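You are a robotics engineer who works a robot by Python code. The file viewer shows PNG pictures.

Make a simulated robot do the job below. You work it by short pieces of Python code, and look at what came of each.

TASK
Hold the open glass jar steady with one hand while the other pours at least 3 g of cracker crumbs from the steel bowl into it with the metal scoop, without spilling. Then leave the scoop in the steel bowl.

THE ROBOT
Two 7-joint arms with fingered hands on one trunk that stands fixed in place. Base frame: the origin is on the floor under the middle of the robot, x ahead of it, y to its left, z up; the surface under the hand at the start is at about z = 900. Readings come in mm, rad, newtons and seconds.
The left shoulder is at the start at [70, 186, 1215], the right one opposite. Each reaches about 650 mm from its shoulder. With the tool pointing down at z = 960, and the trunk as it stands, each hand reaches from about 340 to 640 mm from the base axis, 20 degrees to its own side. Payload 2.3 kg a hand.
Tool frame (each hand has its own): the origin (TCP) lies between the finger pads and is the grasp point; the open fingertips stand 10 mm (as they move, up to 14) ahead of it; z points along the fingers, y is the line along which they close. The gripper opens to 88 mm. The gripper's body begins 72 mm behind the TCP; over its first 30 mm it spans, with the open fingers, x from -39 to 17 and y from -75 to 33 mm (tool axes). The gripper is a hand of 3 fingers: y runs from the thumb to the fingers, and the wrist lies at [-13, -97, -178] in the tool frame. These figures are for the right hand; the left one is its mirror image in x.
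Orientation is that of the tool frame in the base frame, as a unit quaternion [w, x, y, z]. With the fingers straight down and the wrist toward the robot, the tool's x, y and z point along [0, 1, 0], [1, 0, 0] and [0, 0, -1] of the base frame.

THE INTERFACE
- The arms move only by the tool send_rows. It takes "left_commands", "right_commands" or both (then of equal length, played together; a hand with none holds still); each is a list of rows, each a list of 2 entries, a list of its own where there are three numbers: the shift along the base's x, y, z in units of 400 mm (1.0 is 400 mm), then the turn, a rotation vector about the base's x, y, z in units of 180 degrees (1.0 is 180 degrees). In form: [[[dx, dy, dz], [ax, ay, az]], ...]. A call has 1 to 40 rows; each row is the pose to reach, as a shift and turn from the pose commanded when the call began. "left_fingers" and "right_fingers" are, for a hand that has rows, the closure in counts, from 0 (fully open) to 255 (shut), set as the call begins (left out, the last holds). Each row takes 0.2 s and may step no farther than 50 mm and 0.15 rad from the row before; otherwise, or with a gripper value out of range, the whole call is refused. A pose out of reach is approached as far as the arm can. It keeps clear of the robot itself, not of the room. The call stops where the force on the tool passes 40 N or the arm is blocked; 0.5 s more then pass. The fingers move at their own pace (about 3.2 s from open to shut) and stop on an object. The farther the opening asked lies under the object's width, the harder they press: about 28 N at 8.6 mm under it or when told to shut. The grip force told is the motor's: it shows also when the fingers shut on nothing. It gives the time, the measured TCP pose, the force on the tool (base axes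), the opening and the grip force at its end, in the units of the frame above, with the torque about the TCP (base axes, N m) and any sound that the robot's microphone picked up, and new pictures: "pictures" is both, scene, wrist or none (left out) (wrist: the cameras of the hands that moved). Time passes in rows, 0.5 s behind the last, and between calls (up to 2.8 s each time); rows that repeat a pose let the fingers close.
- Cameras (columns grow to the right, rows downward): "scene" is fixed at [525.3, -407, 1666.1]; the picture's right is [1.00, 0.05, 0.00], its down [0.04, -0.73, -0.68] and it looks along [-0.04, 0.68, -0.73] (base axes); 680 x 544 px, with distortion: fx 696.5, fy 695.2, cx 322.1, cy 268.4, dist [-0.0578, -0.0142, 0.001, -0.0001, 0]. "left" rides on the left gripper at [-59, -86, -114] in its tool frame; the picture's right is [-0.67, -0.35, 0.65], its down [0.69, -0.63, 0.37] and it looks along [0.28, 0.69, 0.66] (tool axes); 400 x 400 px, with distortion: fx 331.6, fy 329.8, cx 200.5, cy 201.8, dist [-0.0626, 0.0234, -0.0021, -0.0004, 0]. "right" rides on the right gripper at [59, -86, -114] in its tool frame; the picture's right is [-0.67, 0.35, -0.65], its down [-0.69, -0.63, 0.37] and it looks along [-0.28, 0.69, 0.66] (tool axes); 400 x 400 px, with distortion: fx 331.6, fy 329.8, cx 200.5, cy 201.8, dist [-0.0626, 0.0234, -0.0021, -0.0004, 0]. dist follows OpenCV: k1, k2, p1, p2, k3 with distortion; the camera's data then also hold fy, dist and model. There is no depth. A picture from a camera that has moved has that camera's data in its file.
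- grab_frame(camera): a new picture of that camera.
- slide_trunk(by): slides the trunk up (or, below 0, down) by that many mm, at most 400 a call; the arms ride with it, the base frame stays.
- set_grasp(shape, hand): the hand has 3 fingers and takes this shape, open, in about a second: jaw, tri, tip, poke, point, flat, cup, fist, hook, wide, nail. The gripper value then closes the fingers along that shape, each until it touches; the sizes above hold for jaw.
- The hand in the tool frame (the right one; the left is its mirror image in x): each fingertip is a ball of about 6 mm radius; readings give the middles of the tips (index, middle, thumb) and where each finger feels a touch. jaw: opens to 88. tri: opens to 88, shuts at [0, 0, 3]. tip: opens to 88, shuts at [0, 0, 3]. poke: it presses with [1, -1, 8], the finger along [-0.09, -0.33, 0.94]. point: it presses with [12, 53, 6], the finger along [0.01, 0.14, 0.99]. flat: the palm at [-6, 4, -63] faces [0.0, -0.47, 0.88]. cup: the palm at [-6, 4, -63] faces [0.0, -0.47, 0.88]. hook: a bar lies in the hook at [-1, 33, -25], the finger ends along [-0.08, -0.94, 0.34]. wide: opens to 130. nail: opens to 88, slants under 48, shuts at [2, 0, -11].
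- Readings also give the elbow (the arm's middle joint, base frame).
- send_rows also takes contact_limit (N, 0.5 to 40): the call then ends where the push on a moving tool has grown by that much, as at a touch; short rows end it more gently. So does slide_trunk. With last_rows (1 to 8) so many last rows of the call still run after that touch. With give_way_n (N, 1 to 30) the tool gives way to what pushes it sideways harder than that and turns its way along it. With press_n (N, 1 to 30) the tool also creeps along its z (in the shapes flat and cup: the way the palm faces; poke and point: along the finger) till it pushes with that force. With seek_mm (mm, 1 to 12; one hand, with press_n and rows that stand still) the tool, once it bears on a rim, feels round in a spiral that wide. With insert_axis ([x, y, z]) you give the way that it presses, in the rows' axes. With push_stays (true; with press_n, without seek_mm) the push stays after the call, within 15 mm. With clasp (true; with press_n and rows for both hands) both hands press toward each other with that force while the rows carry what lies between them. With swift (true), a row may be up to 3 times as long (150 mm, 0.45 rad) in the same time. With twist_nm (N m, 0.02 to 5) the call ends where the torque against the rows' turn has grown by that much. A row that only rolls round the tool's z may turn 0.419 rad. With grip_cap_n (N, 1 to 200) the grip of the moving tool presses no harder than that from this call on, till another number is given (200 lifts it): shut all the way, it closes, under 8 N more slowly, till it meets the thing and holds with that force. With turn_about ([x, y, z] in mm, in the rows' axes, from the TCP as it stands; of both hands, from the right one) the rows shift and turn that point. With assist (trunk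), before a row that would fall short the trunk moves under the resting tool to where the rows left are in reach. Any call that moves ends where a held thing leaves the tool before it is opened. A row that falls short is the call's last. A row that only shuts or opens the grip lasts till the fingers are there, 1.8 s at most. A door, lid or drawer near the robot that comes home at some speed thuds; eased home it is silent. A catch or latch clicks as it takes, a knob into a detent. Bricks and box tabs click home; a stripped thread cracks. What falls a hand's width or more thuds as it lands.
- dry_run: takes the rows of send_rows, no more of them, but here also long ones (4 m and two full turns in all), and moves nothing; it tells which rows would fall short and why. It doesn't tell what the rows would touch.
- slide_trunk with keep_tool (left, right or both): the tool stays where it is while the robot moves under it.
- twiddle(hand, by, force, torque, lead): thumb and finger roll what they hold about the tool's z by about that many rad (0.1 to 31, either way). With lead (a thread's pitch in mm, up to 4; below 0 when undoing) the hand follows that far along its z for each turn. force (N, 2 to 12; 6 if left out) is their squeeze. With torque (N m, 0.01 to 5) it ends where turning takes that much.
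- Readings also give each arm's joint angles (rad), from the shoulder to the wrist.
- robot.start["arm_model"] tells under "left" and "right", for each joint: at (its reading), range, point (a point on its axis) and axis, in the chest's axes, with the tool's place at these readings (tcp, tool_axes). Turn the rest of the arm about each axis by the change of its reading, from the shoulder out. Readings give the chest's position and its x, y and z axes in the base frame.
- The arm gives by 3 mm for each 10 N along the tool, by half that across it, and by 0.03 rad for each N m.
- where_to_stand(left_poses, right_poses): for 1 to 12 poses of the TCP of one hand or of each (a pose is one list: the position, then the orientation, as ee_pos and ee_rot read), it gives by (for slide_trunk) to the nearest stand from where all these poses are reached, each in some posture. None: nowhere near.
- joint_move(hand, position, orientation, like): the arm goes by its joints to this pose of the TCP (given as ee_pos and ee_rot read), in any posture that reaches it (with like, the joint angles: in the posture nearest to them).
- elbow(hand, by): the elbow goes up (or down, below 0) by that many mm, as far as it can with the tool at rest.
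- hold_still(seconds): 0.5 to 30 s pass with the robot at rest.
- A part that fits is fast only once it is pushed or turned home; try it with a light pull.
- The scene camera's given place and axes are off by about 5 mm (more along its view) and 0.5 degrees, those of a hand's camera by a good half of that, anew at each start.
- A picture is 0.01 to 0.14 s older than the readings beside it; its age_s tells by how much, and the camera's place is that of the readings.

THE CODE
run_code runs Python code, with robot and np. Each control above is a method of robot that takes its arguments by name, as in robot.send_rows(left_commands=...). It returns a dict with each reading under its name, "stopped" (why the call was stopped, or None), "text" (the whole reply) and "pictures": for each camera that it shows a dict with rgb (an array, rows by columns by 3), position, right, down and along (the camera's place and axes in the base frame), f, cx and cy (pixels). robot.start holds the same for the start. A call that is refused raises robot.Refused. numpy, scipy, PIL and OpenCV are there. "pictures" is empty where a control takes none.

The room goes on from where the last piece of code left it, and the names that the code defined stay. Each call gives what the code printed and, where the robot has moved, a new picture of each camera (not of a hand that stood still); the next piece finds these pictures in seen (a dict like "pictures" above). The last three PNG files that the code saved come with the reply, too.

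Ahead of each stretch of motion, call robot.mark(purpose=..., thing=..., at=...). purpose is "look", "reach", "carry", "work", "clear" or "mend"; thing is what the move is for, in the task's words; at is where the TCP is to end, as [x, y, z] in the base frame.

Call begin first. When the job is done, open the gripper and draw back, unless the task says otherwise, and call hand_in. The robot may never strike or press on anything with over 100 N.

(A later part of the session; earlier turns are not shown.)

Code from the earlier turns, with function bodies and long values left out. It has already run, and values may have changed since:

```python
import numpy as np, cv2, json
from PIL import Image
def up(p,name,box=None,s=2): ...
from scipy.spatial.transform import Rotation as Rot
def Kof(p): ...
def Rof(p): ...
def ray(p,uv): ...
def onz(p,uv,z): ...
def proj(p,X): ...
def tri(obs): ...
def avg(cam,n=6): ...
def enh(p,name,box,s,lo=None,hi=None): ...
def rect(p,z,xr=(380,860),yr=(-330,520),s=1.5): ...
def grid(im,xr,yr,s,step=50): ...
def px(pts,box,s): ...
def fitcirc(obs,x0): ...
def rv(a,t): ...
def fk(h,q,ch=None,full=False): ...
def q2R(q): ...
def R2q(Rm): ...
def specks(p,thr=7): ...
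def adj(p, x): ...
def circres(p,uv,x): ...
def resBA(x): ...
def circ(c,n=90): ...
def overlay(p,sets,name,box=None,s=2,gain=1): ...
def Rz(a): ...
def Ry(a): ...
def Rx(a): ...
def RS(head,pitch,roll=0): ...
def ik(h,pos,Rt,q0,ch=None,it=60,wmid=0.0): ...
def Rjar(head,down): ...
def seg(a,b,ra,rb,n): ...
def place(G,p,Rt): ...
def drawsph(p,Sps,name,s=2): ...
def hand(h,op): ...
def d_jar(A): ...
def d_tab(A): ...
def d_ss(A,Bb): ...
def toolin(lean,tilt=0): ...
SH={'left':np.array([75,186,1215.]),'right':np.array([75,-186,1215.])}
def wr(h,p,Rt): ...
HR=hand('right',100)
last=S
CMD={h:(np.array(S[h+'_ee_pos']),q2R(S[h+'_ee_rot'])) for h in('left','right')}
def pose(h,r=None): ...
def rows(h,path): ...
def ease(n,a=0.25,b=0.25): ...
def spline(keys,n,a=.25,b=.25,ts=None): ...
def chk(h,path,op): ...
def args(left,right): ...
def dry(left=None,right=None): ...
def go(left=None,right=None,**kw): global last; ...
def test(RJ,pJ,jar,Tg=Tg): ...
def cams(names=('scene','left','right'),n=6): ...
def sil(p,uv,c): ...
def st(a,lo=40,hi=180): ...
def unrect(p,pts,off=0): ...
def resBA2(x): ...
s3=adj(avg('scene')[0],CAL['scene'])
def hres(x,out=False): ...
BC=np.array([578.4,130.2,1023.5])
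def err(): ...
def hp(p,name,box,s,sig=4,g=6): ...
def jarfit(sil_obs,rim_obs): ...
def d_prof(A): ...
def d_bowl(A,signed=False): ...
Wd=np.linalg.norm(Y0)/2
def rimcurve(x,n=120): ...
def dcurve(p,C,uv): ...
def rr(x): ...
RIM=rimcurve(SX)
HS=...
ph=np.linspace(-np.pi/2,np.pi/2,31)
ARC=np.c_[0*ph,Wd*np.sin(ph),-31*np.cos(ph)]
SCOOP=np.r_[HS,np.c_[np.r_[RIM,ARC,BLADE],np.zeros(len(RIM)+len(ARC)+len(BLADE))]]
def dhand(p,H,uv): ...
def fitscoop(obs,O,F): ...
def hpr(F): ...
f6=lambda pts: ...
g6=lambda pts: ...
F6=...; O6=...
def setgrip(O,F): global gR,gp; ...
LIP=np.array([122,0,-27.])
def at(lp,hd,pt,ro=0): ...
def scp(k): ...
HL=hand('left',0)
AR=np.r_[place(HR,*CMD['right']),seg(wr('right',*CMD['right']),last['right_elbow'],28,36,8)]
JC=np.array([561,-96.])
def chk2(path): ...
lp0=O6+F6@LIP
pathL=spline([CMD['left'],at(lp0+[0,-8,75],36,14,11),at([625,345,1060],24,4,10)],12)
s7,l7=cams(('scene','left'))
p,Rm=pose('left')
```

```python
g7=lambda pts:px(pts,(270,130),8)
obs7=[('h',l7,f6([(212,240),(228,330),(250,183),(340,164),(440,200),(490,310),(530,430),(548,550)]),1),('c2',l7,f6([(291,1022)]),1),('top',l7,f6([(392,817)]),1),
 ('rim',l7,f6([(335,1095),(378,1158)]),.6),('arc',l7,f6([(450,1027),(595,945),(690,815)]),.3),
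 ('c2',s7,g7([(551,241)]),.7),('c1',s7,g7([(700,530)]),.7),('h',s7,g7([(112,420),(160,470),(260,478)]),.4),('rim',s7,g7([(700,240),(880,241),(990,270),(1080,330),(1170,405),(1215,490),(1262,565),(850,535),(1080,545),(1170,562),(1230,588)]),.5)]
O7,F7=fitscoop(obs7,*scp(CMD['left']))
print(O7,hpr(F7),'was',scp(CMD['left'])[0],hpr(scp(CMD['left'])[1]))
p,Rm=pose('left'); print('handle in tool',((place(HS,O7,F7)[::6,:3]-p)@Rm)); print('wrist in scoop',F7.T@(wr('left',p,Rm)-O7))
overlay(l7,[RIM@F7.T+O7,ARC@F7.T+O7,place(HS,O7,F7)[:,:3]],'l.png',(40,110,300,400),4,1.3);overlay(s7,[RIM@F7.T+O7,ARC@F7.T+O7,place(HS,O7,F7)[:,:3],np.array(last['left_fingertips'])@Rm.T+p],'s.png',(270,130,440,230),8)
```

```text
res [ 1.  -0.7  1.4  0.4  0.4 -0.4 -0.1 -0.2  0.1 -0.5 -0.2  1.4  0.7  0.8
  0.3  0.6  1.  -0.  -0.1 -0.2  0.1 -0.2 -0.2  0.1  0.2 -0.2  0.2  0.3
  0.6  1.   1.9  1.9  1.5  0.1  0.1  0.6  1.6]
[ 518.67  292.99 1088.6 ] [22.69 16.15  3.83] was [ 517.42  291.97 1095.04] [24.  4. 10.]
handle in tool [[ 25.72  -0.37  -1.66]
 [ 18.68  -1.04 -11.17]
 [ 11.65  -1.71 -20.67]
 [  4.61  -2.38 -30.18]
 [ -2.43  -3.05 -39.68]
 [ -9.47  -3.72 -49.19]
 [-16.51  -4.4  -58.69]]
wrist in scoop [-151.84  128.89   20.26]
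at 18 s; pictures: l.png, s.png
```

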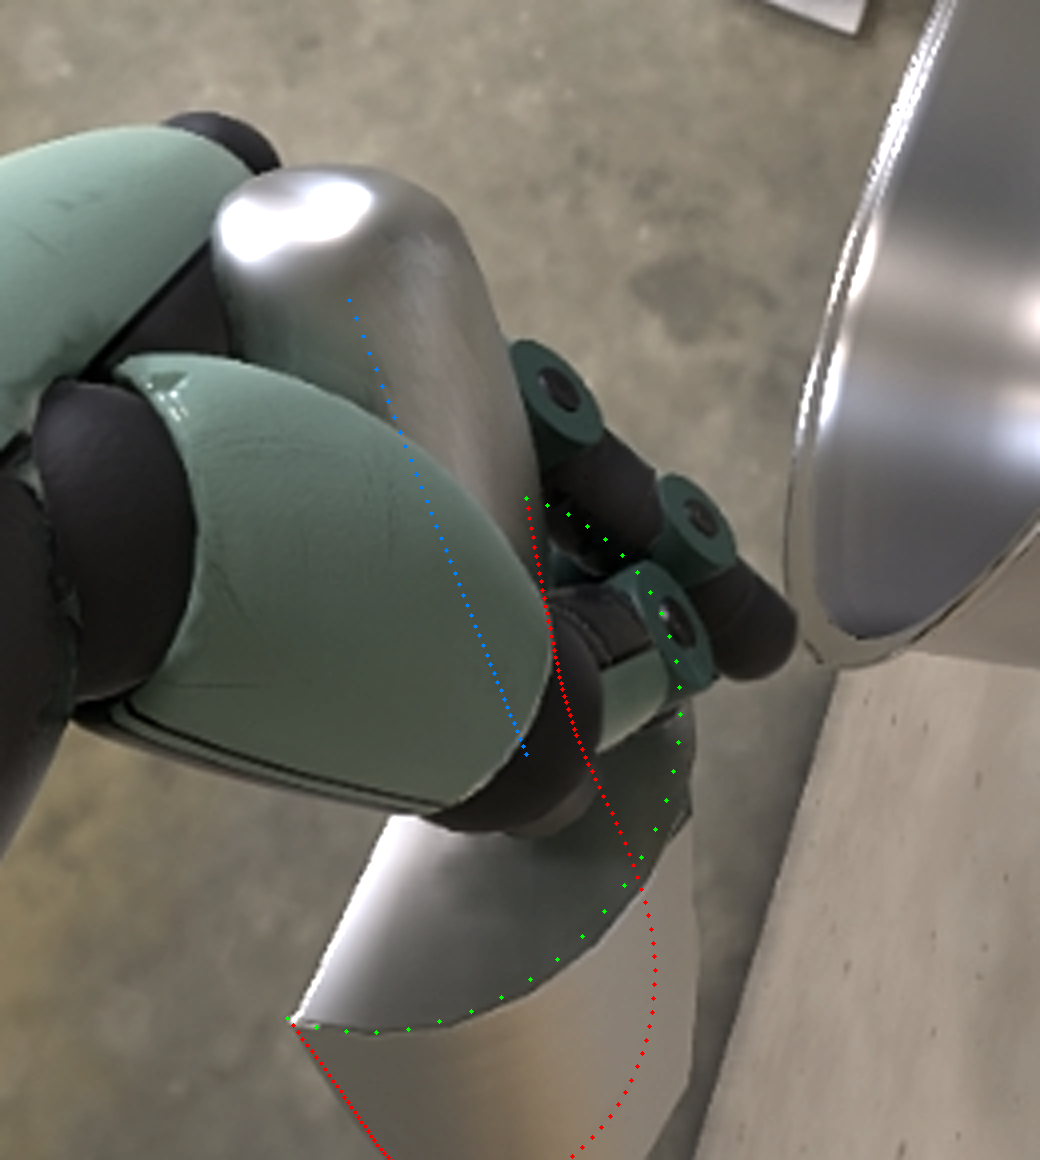

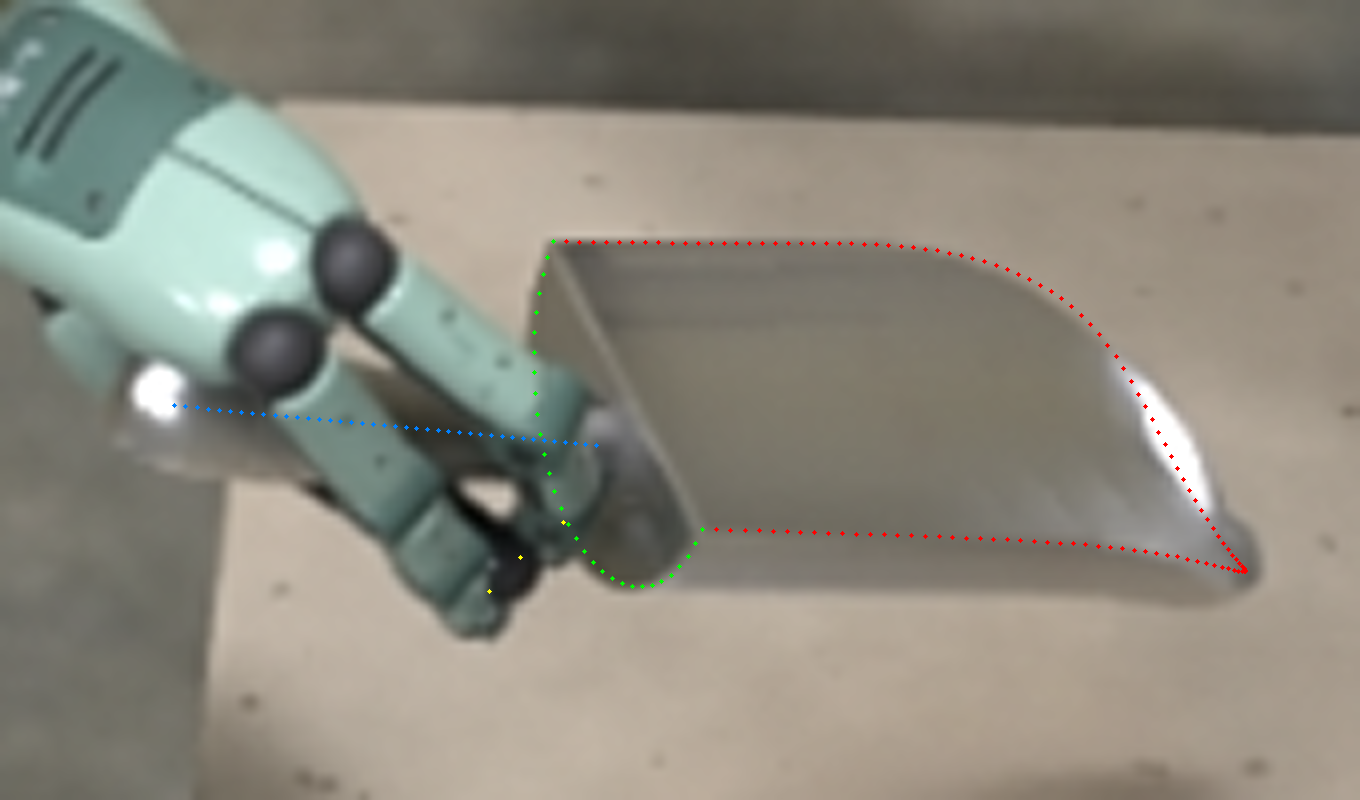

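```python
SX=np.array([44,37,-.5,90,37,-5,112,31,-15,123,16,-25,125,-28.]); RIM=rimcurve(SX); LIP=np.array([125,0,-28.])
ARC=np.c_[0*ph,Wd*np.sin(ph),-33*np.cos(ph)]
BLADE=np.concatenate([np.linspace([0,Wd*np.sin(f),-33*np.cos(f)],c+[-10,0,-4*np.cos(f)],8) for c in RIM[36:84:2] for f in [np.arctan2(c[1]/37,-c[2]/29)]])
SCOOP=np.r_[HS,np.c_[np.r_[RIM,ARC,BLADE],np.zeros(len(RIM)+len(ARC)+len(BLADE))]]
O7,F7=fitscoop(obs7,O7,F7); print(O7,hpr(F7)); setgrip(O7,F7)
drawsph(s7,[place(HL,*pose('left')),place(SCOOP,O7,F7)[::2],AR],'s.png',3)
Image.open('s.png').crop((450,150,1600,1632)).save('s.png')
print({k:place(v,gp,gR)[0].round() for k,v in HL.items()},place(HL['cam'],gp,gR)[1],gp)
hd=10
for ro,lat in ((0,0),(12,0),(12,-8)):
  u=Rz(hd)[:,0];v=Rz(hd)[:,1]
  for s,z in ((-45,930),(-20,912),(10,910),(40,910),(65,919),(85,939),(100,963),(110,990)):
    o=[]
    for pt in range(-10,71,2):
        k=at(np.r_[BC[:2],z]+s*u+lat*v,hd,pt,ro)
        dd={n:d_bowl(place(g,*k)) for n,g in HL.items()}; dh=min(dd.values()); ds=d_bowl(place(SCOOP,*scp(k)),True)
        if dh>7 and ds>2: o.append((pt,min(dd,key=dd.get),round(dh),round(ds),round(np.linalg.norm(wr('left',*k)-SH['left']))))
    print(ro,lat,s,z,o[:2])
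```

```text
res [ 0.8 -0.7  1.1  0.2  0.3 -0.4 -0.1 -0.2  0.1 -0.5 -0.1  1.3  0.5  0.7
  0.1  0.   0.4 -0.  -0.  -0.   0.1 -0.2 -0.2  0.1  0.2 -0.2  0.2  0.3
  0.5  0.9  1.5  1.5  1.2  0.1  0.1  0.5  1.3]
[ 518.53  293.09 1088.49] [22.97 16.37  4.04]
{'wrist': array([-149.,  128.,   21.,   28.]), 'flange': array([-101.,  103.,   30.,   12.]), 'palm': array([-84.,  65.,  19.,  19.]), 'fing': array([-69., -16.,  20.,   9.]), 'thumb': array([-78.,  36.,  -5.,  15.]), 'cam': array([-160.,   70.,  -51.,   20.])} [-176.97   83.44  -52.19   14.  ] [-14.49 -16.01 -27.72]
0 0 -45 930 [(54, 'thumb', 8, 5, 321), (56, 'thumb', 11, 8, 330)]
0 0 -20 912 [(54, 'thumb', 8, 9, 348), (56, 'thumb', 13, 9, 356)]
0 0 10 910 [(46, 'thumb', 12, 7, 349), (48, 'thumb', 18, 7, 355)]
0 0 40 910 [(38, 'thumb', 12, 7, 354), (40, 'thumb', 18, 7, 359)]
0 0 65 919 [(30, 'thumb', 9, 7, 358), (32, 'thumb', 16, 7, 361)]
0 0 85 939 [(22, 'flange', 10, 6, 359), (24, 'flange', 15, 6, 361)]
0 0 100 963 [(16, 'flange', 11, 7, 360), (18, 'flange', 17, 7, 361)]
0 0 110 990 [(8, 'flange', 7, 7, 359), (10, 'flange', 14, 7, 359)]
12 0 -45 930 [(56, 'thumb', 9, 7, 350), (58, 'thumb', 12, 11, 360)]
12 0 -20 912 [(56, 'fing', 10, 8, 377), (58, 'fing', 14, 8, 386)]
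12 0 10 910 [(44, 'thumb', 9, 6, 356), (46, 'thumb', 15, 6, 364)]
12 0 40 910 [(36, 'thumb', 11, 6, 359), (38, 'thumb', 17, 6, 365)]
12 0 65 919 [(28, 'thumb', 10, 7, 359), (30, 'thumb', 17, 7, 364)]
12 0 85 939 [(20, 'thumb', 11, 6, 358), (22, 'thumb', 17, 6, 361)]
12 0 100 963 [(12, 'flange', 11, 7, 356), (14, 'flange', 17, 7, 357)]
12 0 110 990 [(6, 'flange', 14, 7, 354), (8, 'flange', 21, 7, 354)]
12 -8 -45 930 [(56, 'thumb', 9, 7, 351), (58, 'thumb', 12, 11, 360)]
12 -8 -20 912 [(56, 'fing', 8, 8, 377), (58, 'fing', 12, 8, 386)]
12 -8 10 910 [(44, 'thumb', 10, 6, 357), (46, 'thumb', 16, 6, 365)]
12 -8 40 910 [(36, 'thumb', 13, 6, 359), (38, 'thumb', 18, 6, 366)]
12 -8 65 919 [(28, 'thumb', 11, 5, 360), (30, 'thumb', 18, 5, 365)]
12 -8 85 939 [(18, 'thumb', 7, 5, 356), (20, 'thumb', 13, 5, 358)]
12 -8 100 963 [(12, 'flange', 9, 6, 357), (14, 'flange', 17, 6, 358)]
12 -8 110 990 [(6, 'flange', 13, 6, 355), (8, 'flange', 21, 6, 355)]
at 18 s; pictures: s.png
```

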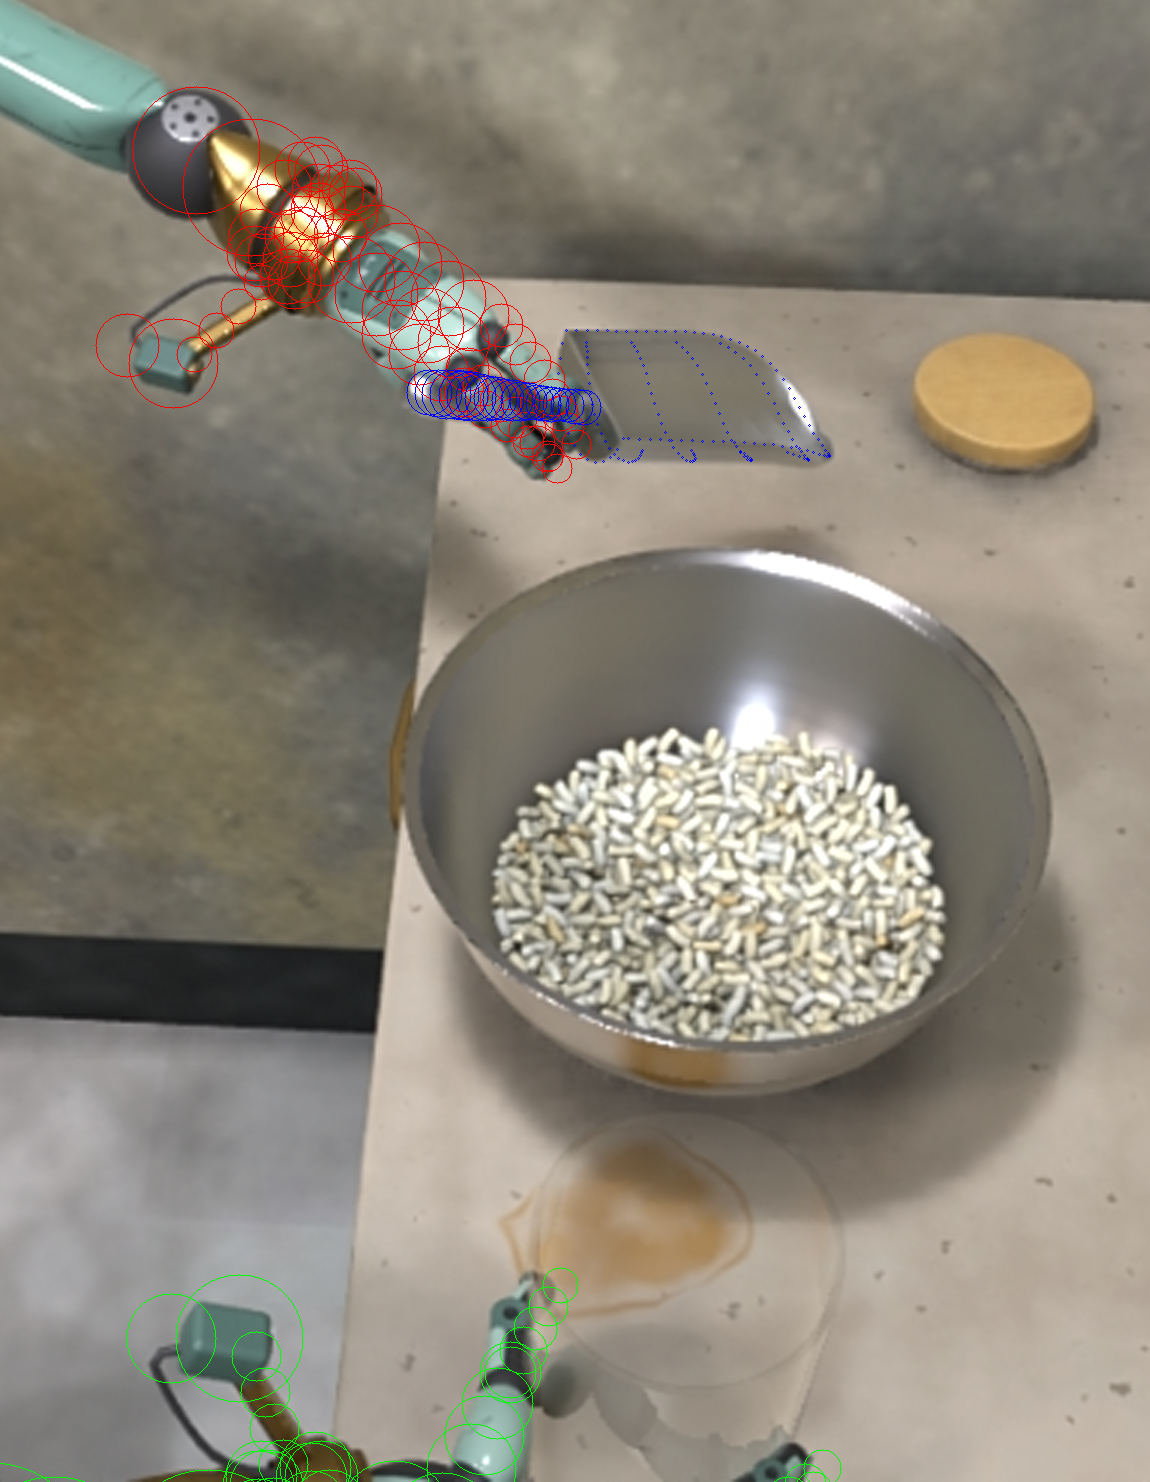

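```python
HD=10;RO=8
def bk(s,z,pt,hd=None,ro=None,lat=-3):
    hd=HD if hd is None else hd; ro=RO if ro is None else ro
    return at(np.r_[BC[:2],z]+s*Rz(HD)[:,0]+lat*Rz(HD)[:,1],hd,pt,ro)
pathL=spline([CMD['left'],at([612,262,1062],19,24,5),at([575,165,1035],13,42,7),bk(-30,985,53),bk(-40,950,56)],16)
chk2(pathL)
sweep=[(-32,922,56),(-12,911.5,52),(10,910.5,45.5),(40,910.5,36.5),(65,919,28.5),(85,939,20),(100,963,13),(108,990,6),(108,1030,-3),(105,1080,-12)]
rest=[bk(*k) for k in sweep]+[at([640,60,1115],-5,-8,4),at(np.r_[JC,1110],-15,-5,3),at(np.r_[JC,1075],-12,18,0),at(np.r_[JC,1058],-6,35,0),at(np.r_[JC,1050],0,52,0),at(np.r_[JC,1050],0,62,0)]
for k in rest: print(round(d_bowl(place(HL,*k))),round(d_bowl(place(SCOOP,*scp(k)),True),1),round(d_ss(np.r_[place(HL,*k),place(SCOOP,*scp(k))],AR)),round(d_jar(place(SCOOP,*scp(k)))),round(np.linalg.norm(wr('left',*k)-SH['left'])))
dry(pathL+rest)
```

```text
hand: bowl 30 jar 142 tab 154 right 173 | scoop: bowl 21.5 jar 124.2 tab 49 right 141 | step 23 0.087 reach 348
5 15.1 138 125 357
10 7.8 141 126 361
13 6.8 143 127 357
12 6.8 143 127 357
10 6.4 144 129 359
9 5.8 146 130 358
9 6.5 149 132 357
9 8.5 152 132 354
15 15.1 157 131 345
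28 33.4 169 131 335
63 74.2 159 95 309
123 110.2 38 37 275
149 92.3 50 20 292
165 83.0 65 17 334
179 78.5 75 16 396
183 78.0 74 15 440
every row is in reach
left fingertips at the last pose, as now bent (base frame): [[488.0, -112.0, 1173.0], [503.0, -108.0, 1169.0], [496.0, -112.0, 1174.0]]
at 18 s; pictures: scene
```

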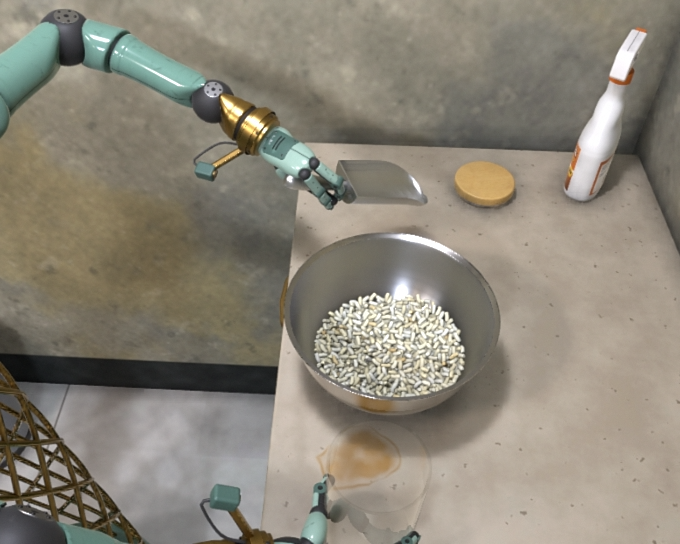

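```python
robot.mark(purpose='carry',thing='metal scoop',at=pathL[-1][0].tolist())
go(pathL); err()
def look(box=(250,150,520,544),s=3):
    global sN,lN
    sN,lN=cams(('scene','left'),4); O,F=scp(CMD['left'])
    sets=[RIM[::2]@F.T+O,ARC@F.T+O,place(HS,O,F)[::2,:3]]
    overlay(lN,sets,'l.png',None,2.5,1.3);overlay(sN,sets,'s.png',box,s)
look((250,170,520,420),4)
```

```text
clock: 22.5
left_ee_pos: [461.4, 90.0, 1064.1]
left_ee_rot: [0.125, 0.937, 0.319, -0.064]
left_wrist_force: [-0.1, 0.1, -0.7]
left_wrist_torque: [-0.03, 0.01, -0.01]
left_gripper_width: 0.3
left_gripper_force: 28.1
left_shape: jaw
left_fingertips: [[-5.0, -5.4, 0.9], [9.3, -0.1, 1.6], [1.7, 1.6, -1.1]]
left_touch: [[-6.2, 10.7, -41.1], -, [2.3, -5.8, -26.8]]
left_joint angles: [2.182, 0.595, 0.585, 1.571, 0.056, -0.476, -1.11]
left_elbow: [241.7, 303.1, 1311.1]
right_ee_pos: [561.5, -100.0, 965.7]
right_ee_rot: [-0.283, 0.69, 0.353, 0.566]
right_wrist_force: [-0.5, 0.4, -0.4]
right_wrist_torque: [0.01, -0.16, 0.02]
right_gripper_width: 96.9
right_gripper_force: 13.9
right_shape: wide
right_fingertips: [[5.8, 50.2, 1.3], [-8.6, 49.0, 4.1], [1.0, -57.3, -3.1]]
right_touch: [[6.1, 44.6, -11.5], [-8.8, 45.7, 4.4], [3.4, -41.5, -30.8]]
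right_joint angles: [1.484, 0.302, 0.45, 1.304, -0.567, 1.04, 1.176]
right_elbow: [287.5, -243.7, 1176.2]
left joints allow a turn about the tool's z of: [0.873, -1.222]
trunk travel left (down, up): [-773.0, 67.0]
chest position: [8.6, 0.7, 1214.9]
chest axes: [[1.0, 0.0, -0.0062], [0.0, 1.0, -0.0009], [0.0062, 0.0009, 1.0]]
left [-2.48 -0.82 -0.46] [-0.05 -0.06 -0.23]
right [-2.62 -2.69  1.28] [-0.18 -0.22 -0.23]
at 23 s; pictures: scene, left, l.png, s.png
```

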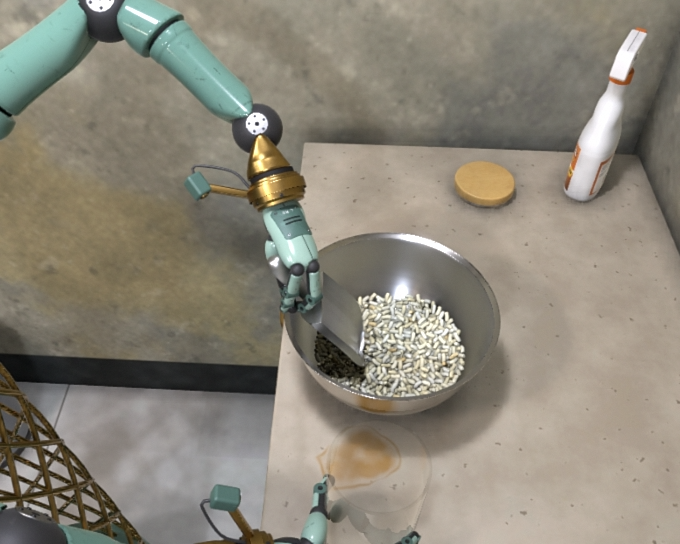

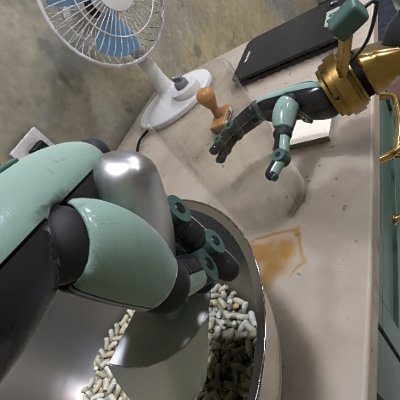

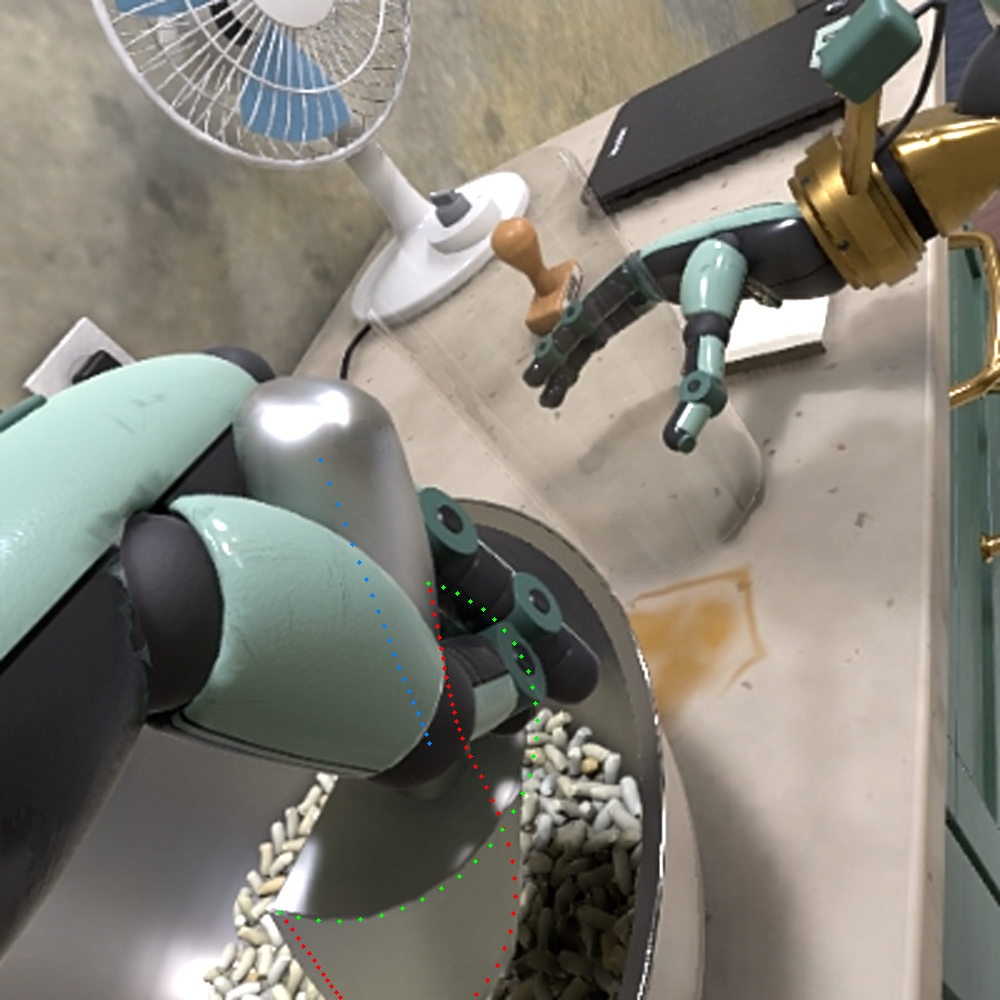

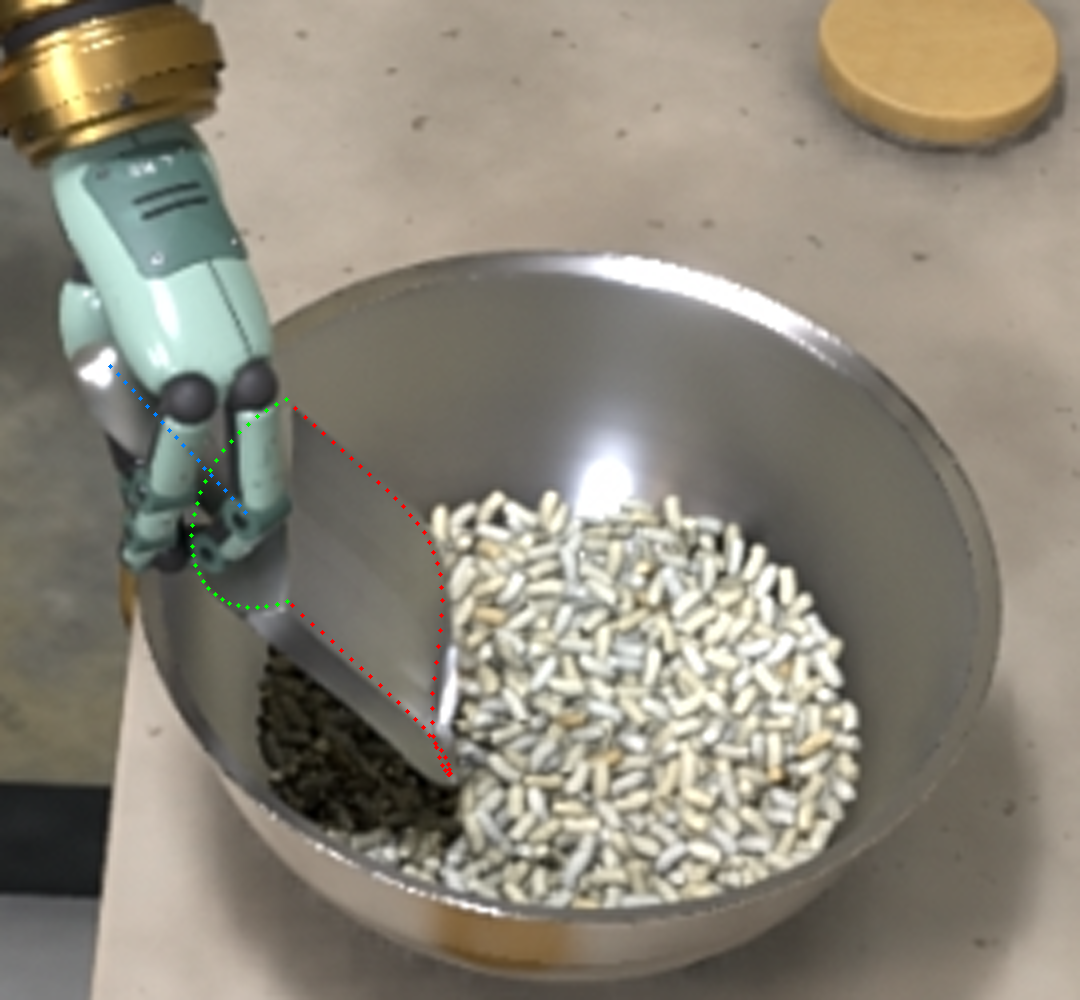

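```python
from scipy.interpolate import PchipInterpolator
def par(keys,n,f,a=.15,b=.15,w=None):
    K=np.array(keys,float); w=np.ones(K.shape[1]) if w is None else np.array(w)
    t=np.r_[0,np.cumsum(np.linalg.norm(np.diff(K,axis=0)*w,axis=1))]; c=PchipInterpolator(t/t[-1],K)
    return [f(*c(min(x,1))) for x in ease(n,a,b)]
sweep=[(-40,950,56),(-29,924,56),(-11,912,52),(10,910.5,45.5),(40,910.5,36.5),(65,919,28.5),(85,939,20),(99,963,13),(107,990,6),(107,1015,0)]
pathL=par(sweep,26,bk,w=[1,1,2]); chk2(pathL)
robot.mark(purpose='work',thing='cracker crumbs',at=pathL[-1][0].tolist())
go(pathL,contact_limit=7); err()
look((250,170,520,420),4)
```

```text
hand: bowl 8 jar 128 tab 71 right 144 | scoop: bowl 4.9 jar 125.2 tab 10 right 139 | step 11 0.058 reach 363
clock: 29.6
left_ee_pos: [546.7, 105.7, 1012.9]
left_ee_rot: [0.182, 0.868, 0.231, 0.401]
left_wrist_force: [-0.1, -0.2, -1.5]
left_wrist_torque: [-0.01, 0.06, 0.02]
left_gripper_width: 0.3
left_gripper_force: 28.1
left_shape: jaw
left_fingertips: [[-3.9, -6.8, 0.7], [8.9, -0.1, 1.7], [1.0, 4.0, -0.7]]
left_touch: [[-5.9, 9.0, -42.2], -, [2.2, -5.7, -27.9]]
left_joint angles: [1.052, 0.831, 1.749, 1.583, -0.557, 0.099, -2.023]
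left_elbow: [219.9, 340.5, 1134.5]
right_ee_pos: [561.1, -99.5, 965.7]
right_ee_rot: [-0.283, 0.691, 0.351, 0.566]
right_wrist_force: [1.2, 0.1, 0.1]
right_wrist_torque: [0.02, -0.19, 0.02]
right_gripper_width: 96.7
right_gripper_force: 13.6
right_shape: wide
right_fingertips: [[5.8, 50.2, 1.3], [-8.6, 49.0, 4.1], [0.9, -58.0, -3.5]]
right_touch: [[7.4, 44.6, -10.2], [-8.7, 45.5, 3.4], [3.9, -41.9, -30.8]]
right_joint angles: [1.485, 0.304, 0.45, 1.306, -0.567, 1.04, 1.175]
right_elbow: [289.4, -245.7, 1175.3]
left joints allow a turn about the tool's z of: [5.236, -6.283]
trunk travel left (down, up): [-773.0, 67.0]
chest position: [8.6, 0.6, 1214.9]
chest axes: [[1.0, 0.0, -0.0061], [0.0, 1.0, -0.0008], [0.0061, 0.0008, 1.0]]
left [-2.98 -0.25 -0.15] [-0.    0.22 -0.08]
right [-3.02 -2.19  1.28] [-0.09 -0.09 -0.43]
at 30 s; pictures: scene, left, l.png, s.png
```

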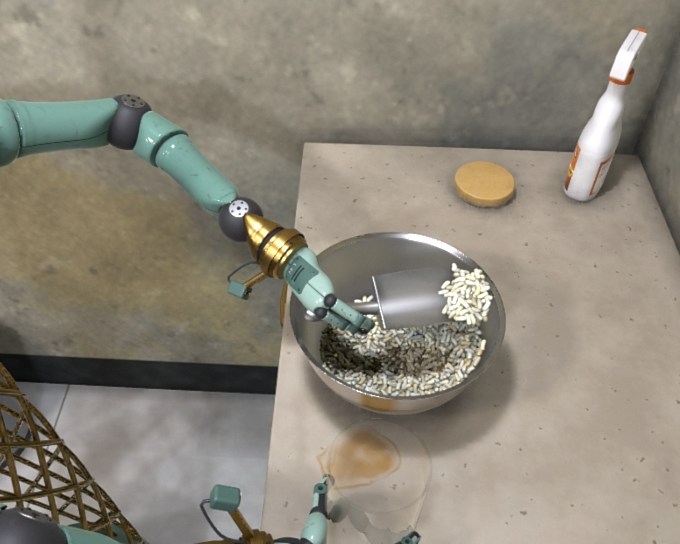

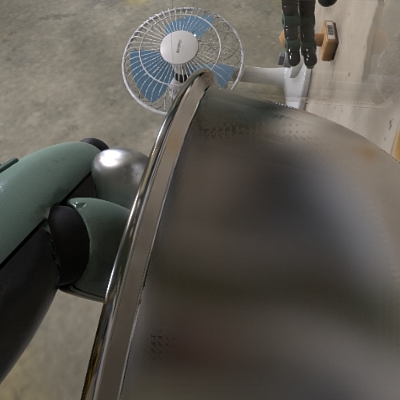

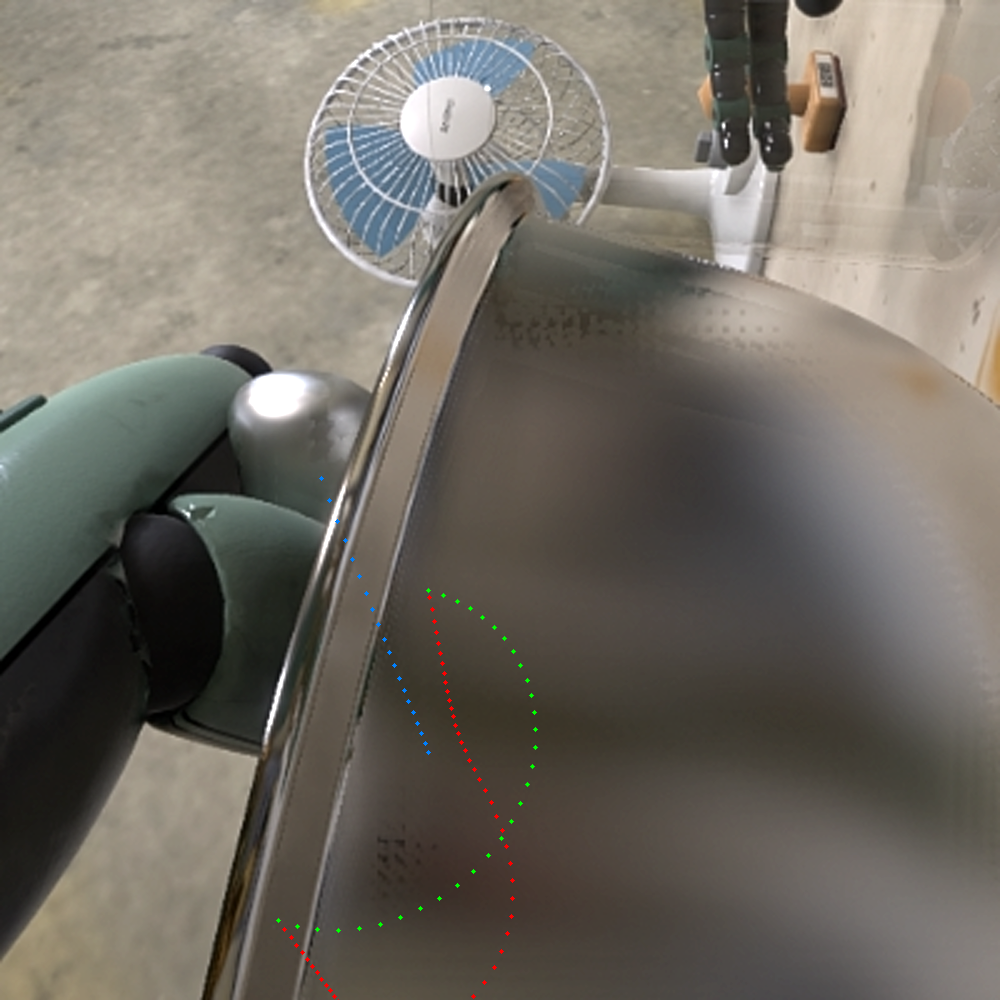

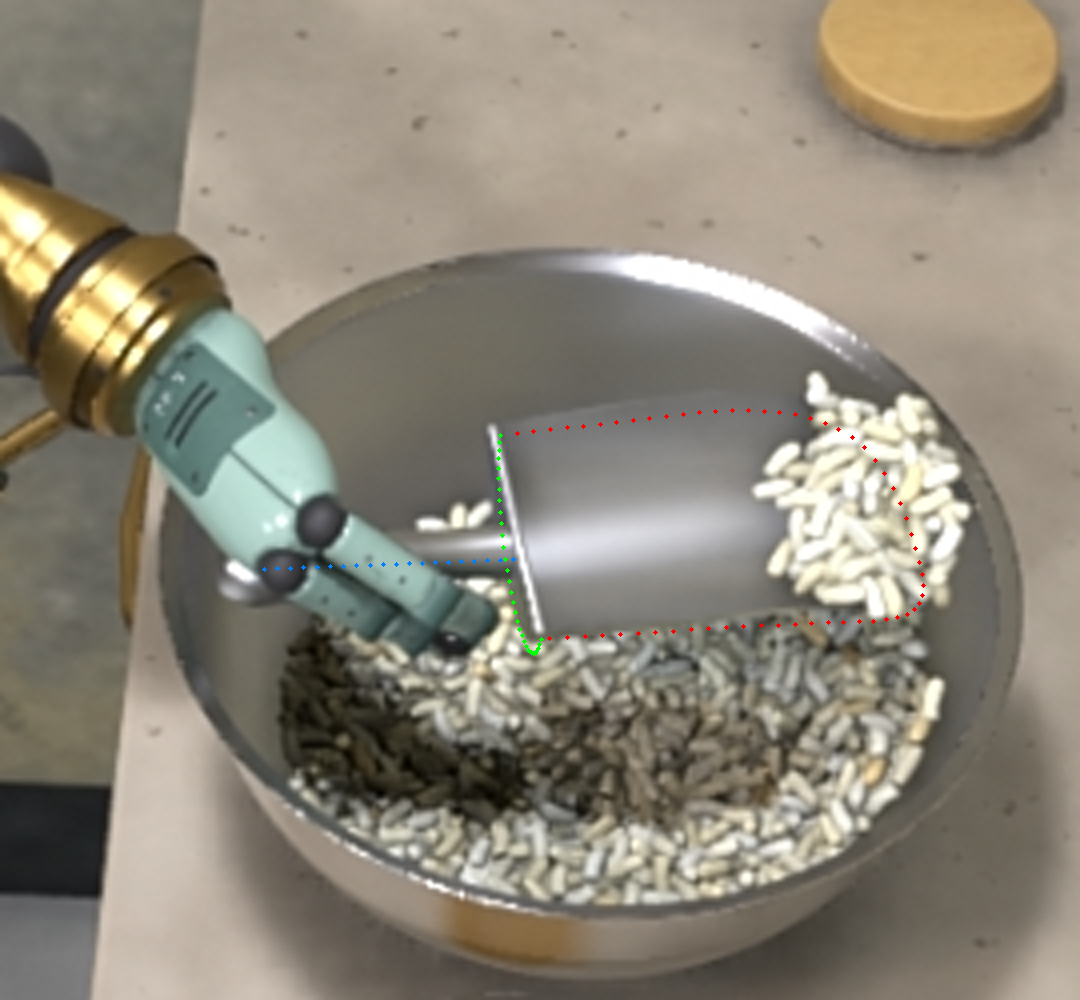

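```python
from scipy.ndimage import map_coordinates
def bowlfit(p,c0):
    # match the rim band against the earlier picture of the bowl
    a=np.radians(np.r_[np.arange(-165,125,2.)]); rr_=np.arange(124,137,.5)
    def band(pp,c):
        X=np.stack([c[0]+rr_[None]*np.cos(a)[:,None],c[1]+rr_[None]*np.sin(a)[:,None],np.full((len(a),len(rr_)),1023.5)],-1).reshape(-1,3)
        u=proj(pp,X); g=map_coordinates(pp['rgbf'].mean(2),[u[:,1],u[:,0]],order=1).reshape(len(a),-1); return g-g.mean(1,keepdims=True)
    ref=band(s3,[578,130.2]); best=min((np.abs(band(p,[c0[0]+dx,c0[1]+dy])-ref).mean(),c0[0]+dx,c0[1]+dy) for dx in np.arange(-6,14,1.) for dy in np.arange(-6,8,1.))
    return best
bf=bowlfit(sN,BC); print(bf); BC[:2]=bf[1:]
g=lambda pts:px(pts,(250,170),4); fl=lambda pts:px(pts,(0,0),2.5)
obs=[('h',lN,fl([(228,425),(245,385),(295,370),(350,380),(242,480)]),1),('c2',sN,g([(493,425)]),.7),('c1',sN,g([(542,636)]),.7),('h',sN,g([(217,580),(240,603),(470,532),(470,578)]),.4),('rim',sN,g([(600,405),(720,392),(650,630),(790,610)]),.5)]
O,F=fitscoop(obs,*scp(CMD['left'])); print(O,hpr(F),O+F@LIP,'was',scp(CMD['left'])[0],hpr(scp(CMD['left'])[1]))
print({n:round(d_bowl(place(g_,*pose('left')))) for n,g_ in HL.items()})
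enh(sN,'a.png',(360,240,520,350),8,40,255)
```

```text
(np.float64(9.526402769420928), np.float64(584.4), np.float64(131.2))
res [ 0.2  0.8 -0.4 -0.5 -1.   0.   0.1  0.1 -0.3  0.1  0.   0.6  0.  -0.5
 -0.3  0.4  0.2  0.6  0.3]
[ 560.78  120.74 1044.64] [12.46 -0.72 12.67] [ 681.84  153.78 1018.9 ] was [ 561.87  120.28 1042.73] [10.  0.  8.]
{'wrist': 44, 'flange': 17, 'palm': 16, 'fing': 34, 'thumb': 9, 'cam': 34}
at 30 s; pictures: a.png
```

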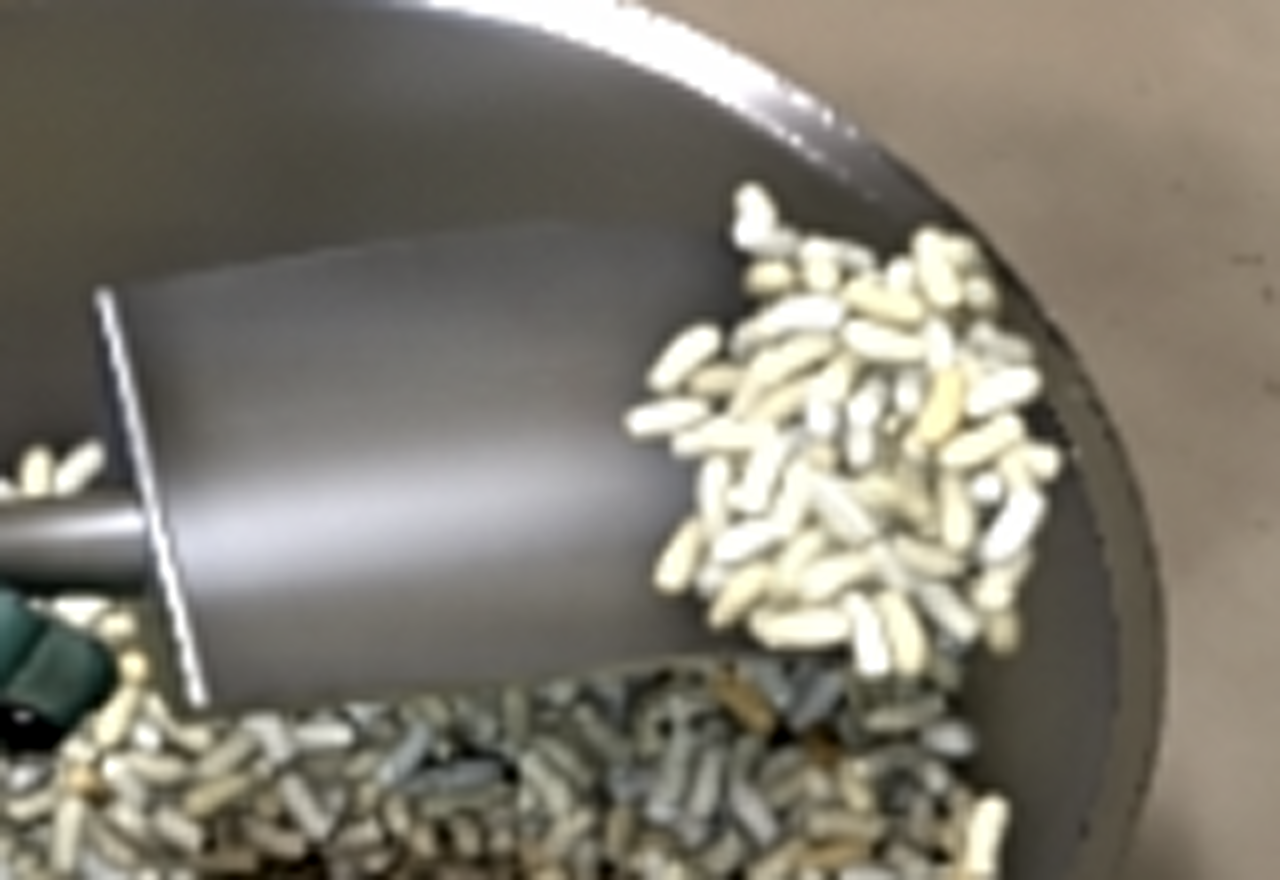

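```python
setgrip(O,F)
def cur():
    O,F=scp(CMD['left']); return (*(O+F@LIP),*hpr(F))
def at6(x,y,z,h,p,r): return at([x,y,z],h,p,r)
W6=[1,1,1,3,3,2]
pathL=par([cur(),(664,148,1052,11,-8,9),(642,138,1100,8,-19,5),(630,128,1140,4,-29,3)],16,at6,.25,.25,W6)
chk2(pathL); dry(pathL)
```

```text
hand: bowl 8 jar 129 tab 70 right 155 | scoop: bowl 10.4 jar 131.1 tab 112 right 167 | step 7 0.049 reach 346
every row is in reach
left fingertips at the last pose, as now bent (base frame): [[508.0, 104.0, 1064.0], [513.0, 105.0, 1079.0], [507.0, 98.0, 1075.0]]
at 30 s; pictures: scene
```

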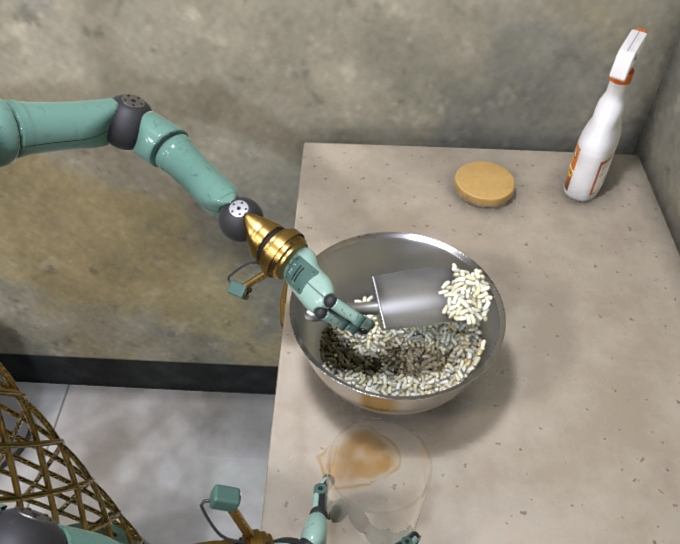

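```python
robot.mark(purpose='work',thing='cracker crumbs',at=pathL[-1][0].tolist())
go(pathL); err()
look((220,130,520,420),4)
```

```text
clock: 33.8
left_ee_pos: [508.1, 101.1, 1072.2]
left_ee_rot: [0.31, 0.746, 0.115, 0.579]
left_wrist_force: [0.3, 0.3, -2.0]
left_wrist_torque: [-0.02, 0.02, 0.01]
left_gripper_width: 0.3
left_gripper_force: 27.9
left_shape: jaw
left_fingertips: [[-3.9, -6.8, 0.7], [8.9, -0.1, 1.7], [0.9, 3.2, -2.4]]
left_touch: [[-6.3, 9.2, -42.1], -, [2.0, -5.7, -26.6]]
left_joint angles: [0.407, 0.684, 2.581, 1.627, -0.316, -0.431, -2.943]
left_elbow: [162.9, 321.3, 1052.6]
right_ee_pos: [561.1, -99.5, 965.7]
right_ee_rot: [-0.283, 0.691, 0.351, 0.566]
right_wrist_force: [-0.4, -0.3, 0.6]
right_wrist_torque: [-0.01, -0.14, -0.01]
right_gripper_width: 96.7
right_gripper_force: 14.1
right_shape: wide
right_fingertips: [[5.8, 50.2, 1.3], [-8.6, 49.0, 4.1], [0.9, -58.0, -3.5]]
right_touch: [[5.8, 44.8, -9.7], [-8.9, 45.1, 3.3], [2.2, -42.3, -31.9]]
right_joint angles: [1.484, 0.302, 0.45, 1.302, -0.567, 1.038, 1.176]
right_elbow: [291.1, -245.3, 1176.8]
left joints allow a turn about the tool's z of: [5.236, 0.0]
trunk travel left (down, up): [-773.0, 67.0]
chest position: [8.1, 0.5, 1215.1]
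chest axes: [[1.0, 0.0, -0.0057], [0.0, 1.0, -0.0008], [0.0057, 0.0008, 1.0]]
left [-2.02  0.15  0.65] [0.04 0.06 0.09]
right [-3.02 -2.19  1.28] [-0.09 -0.09 -0.43]
at 34 s; pictures: scene, left, l.png, s.png
```

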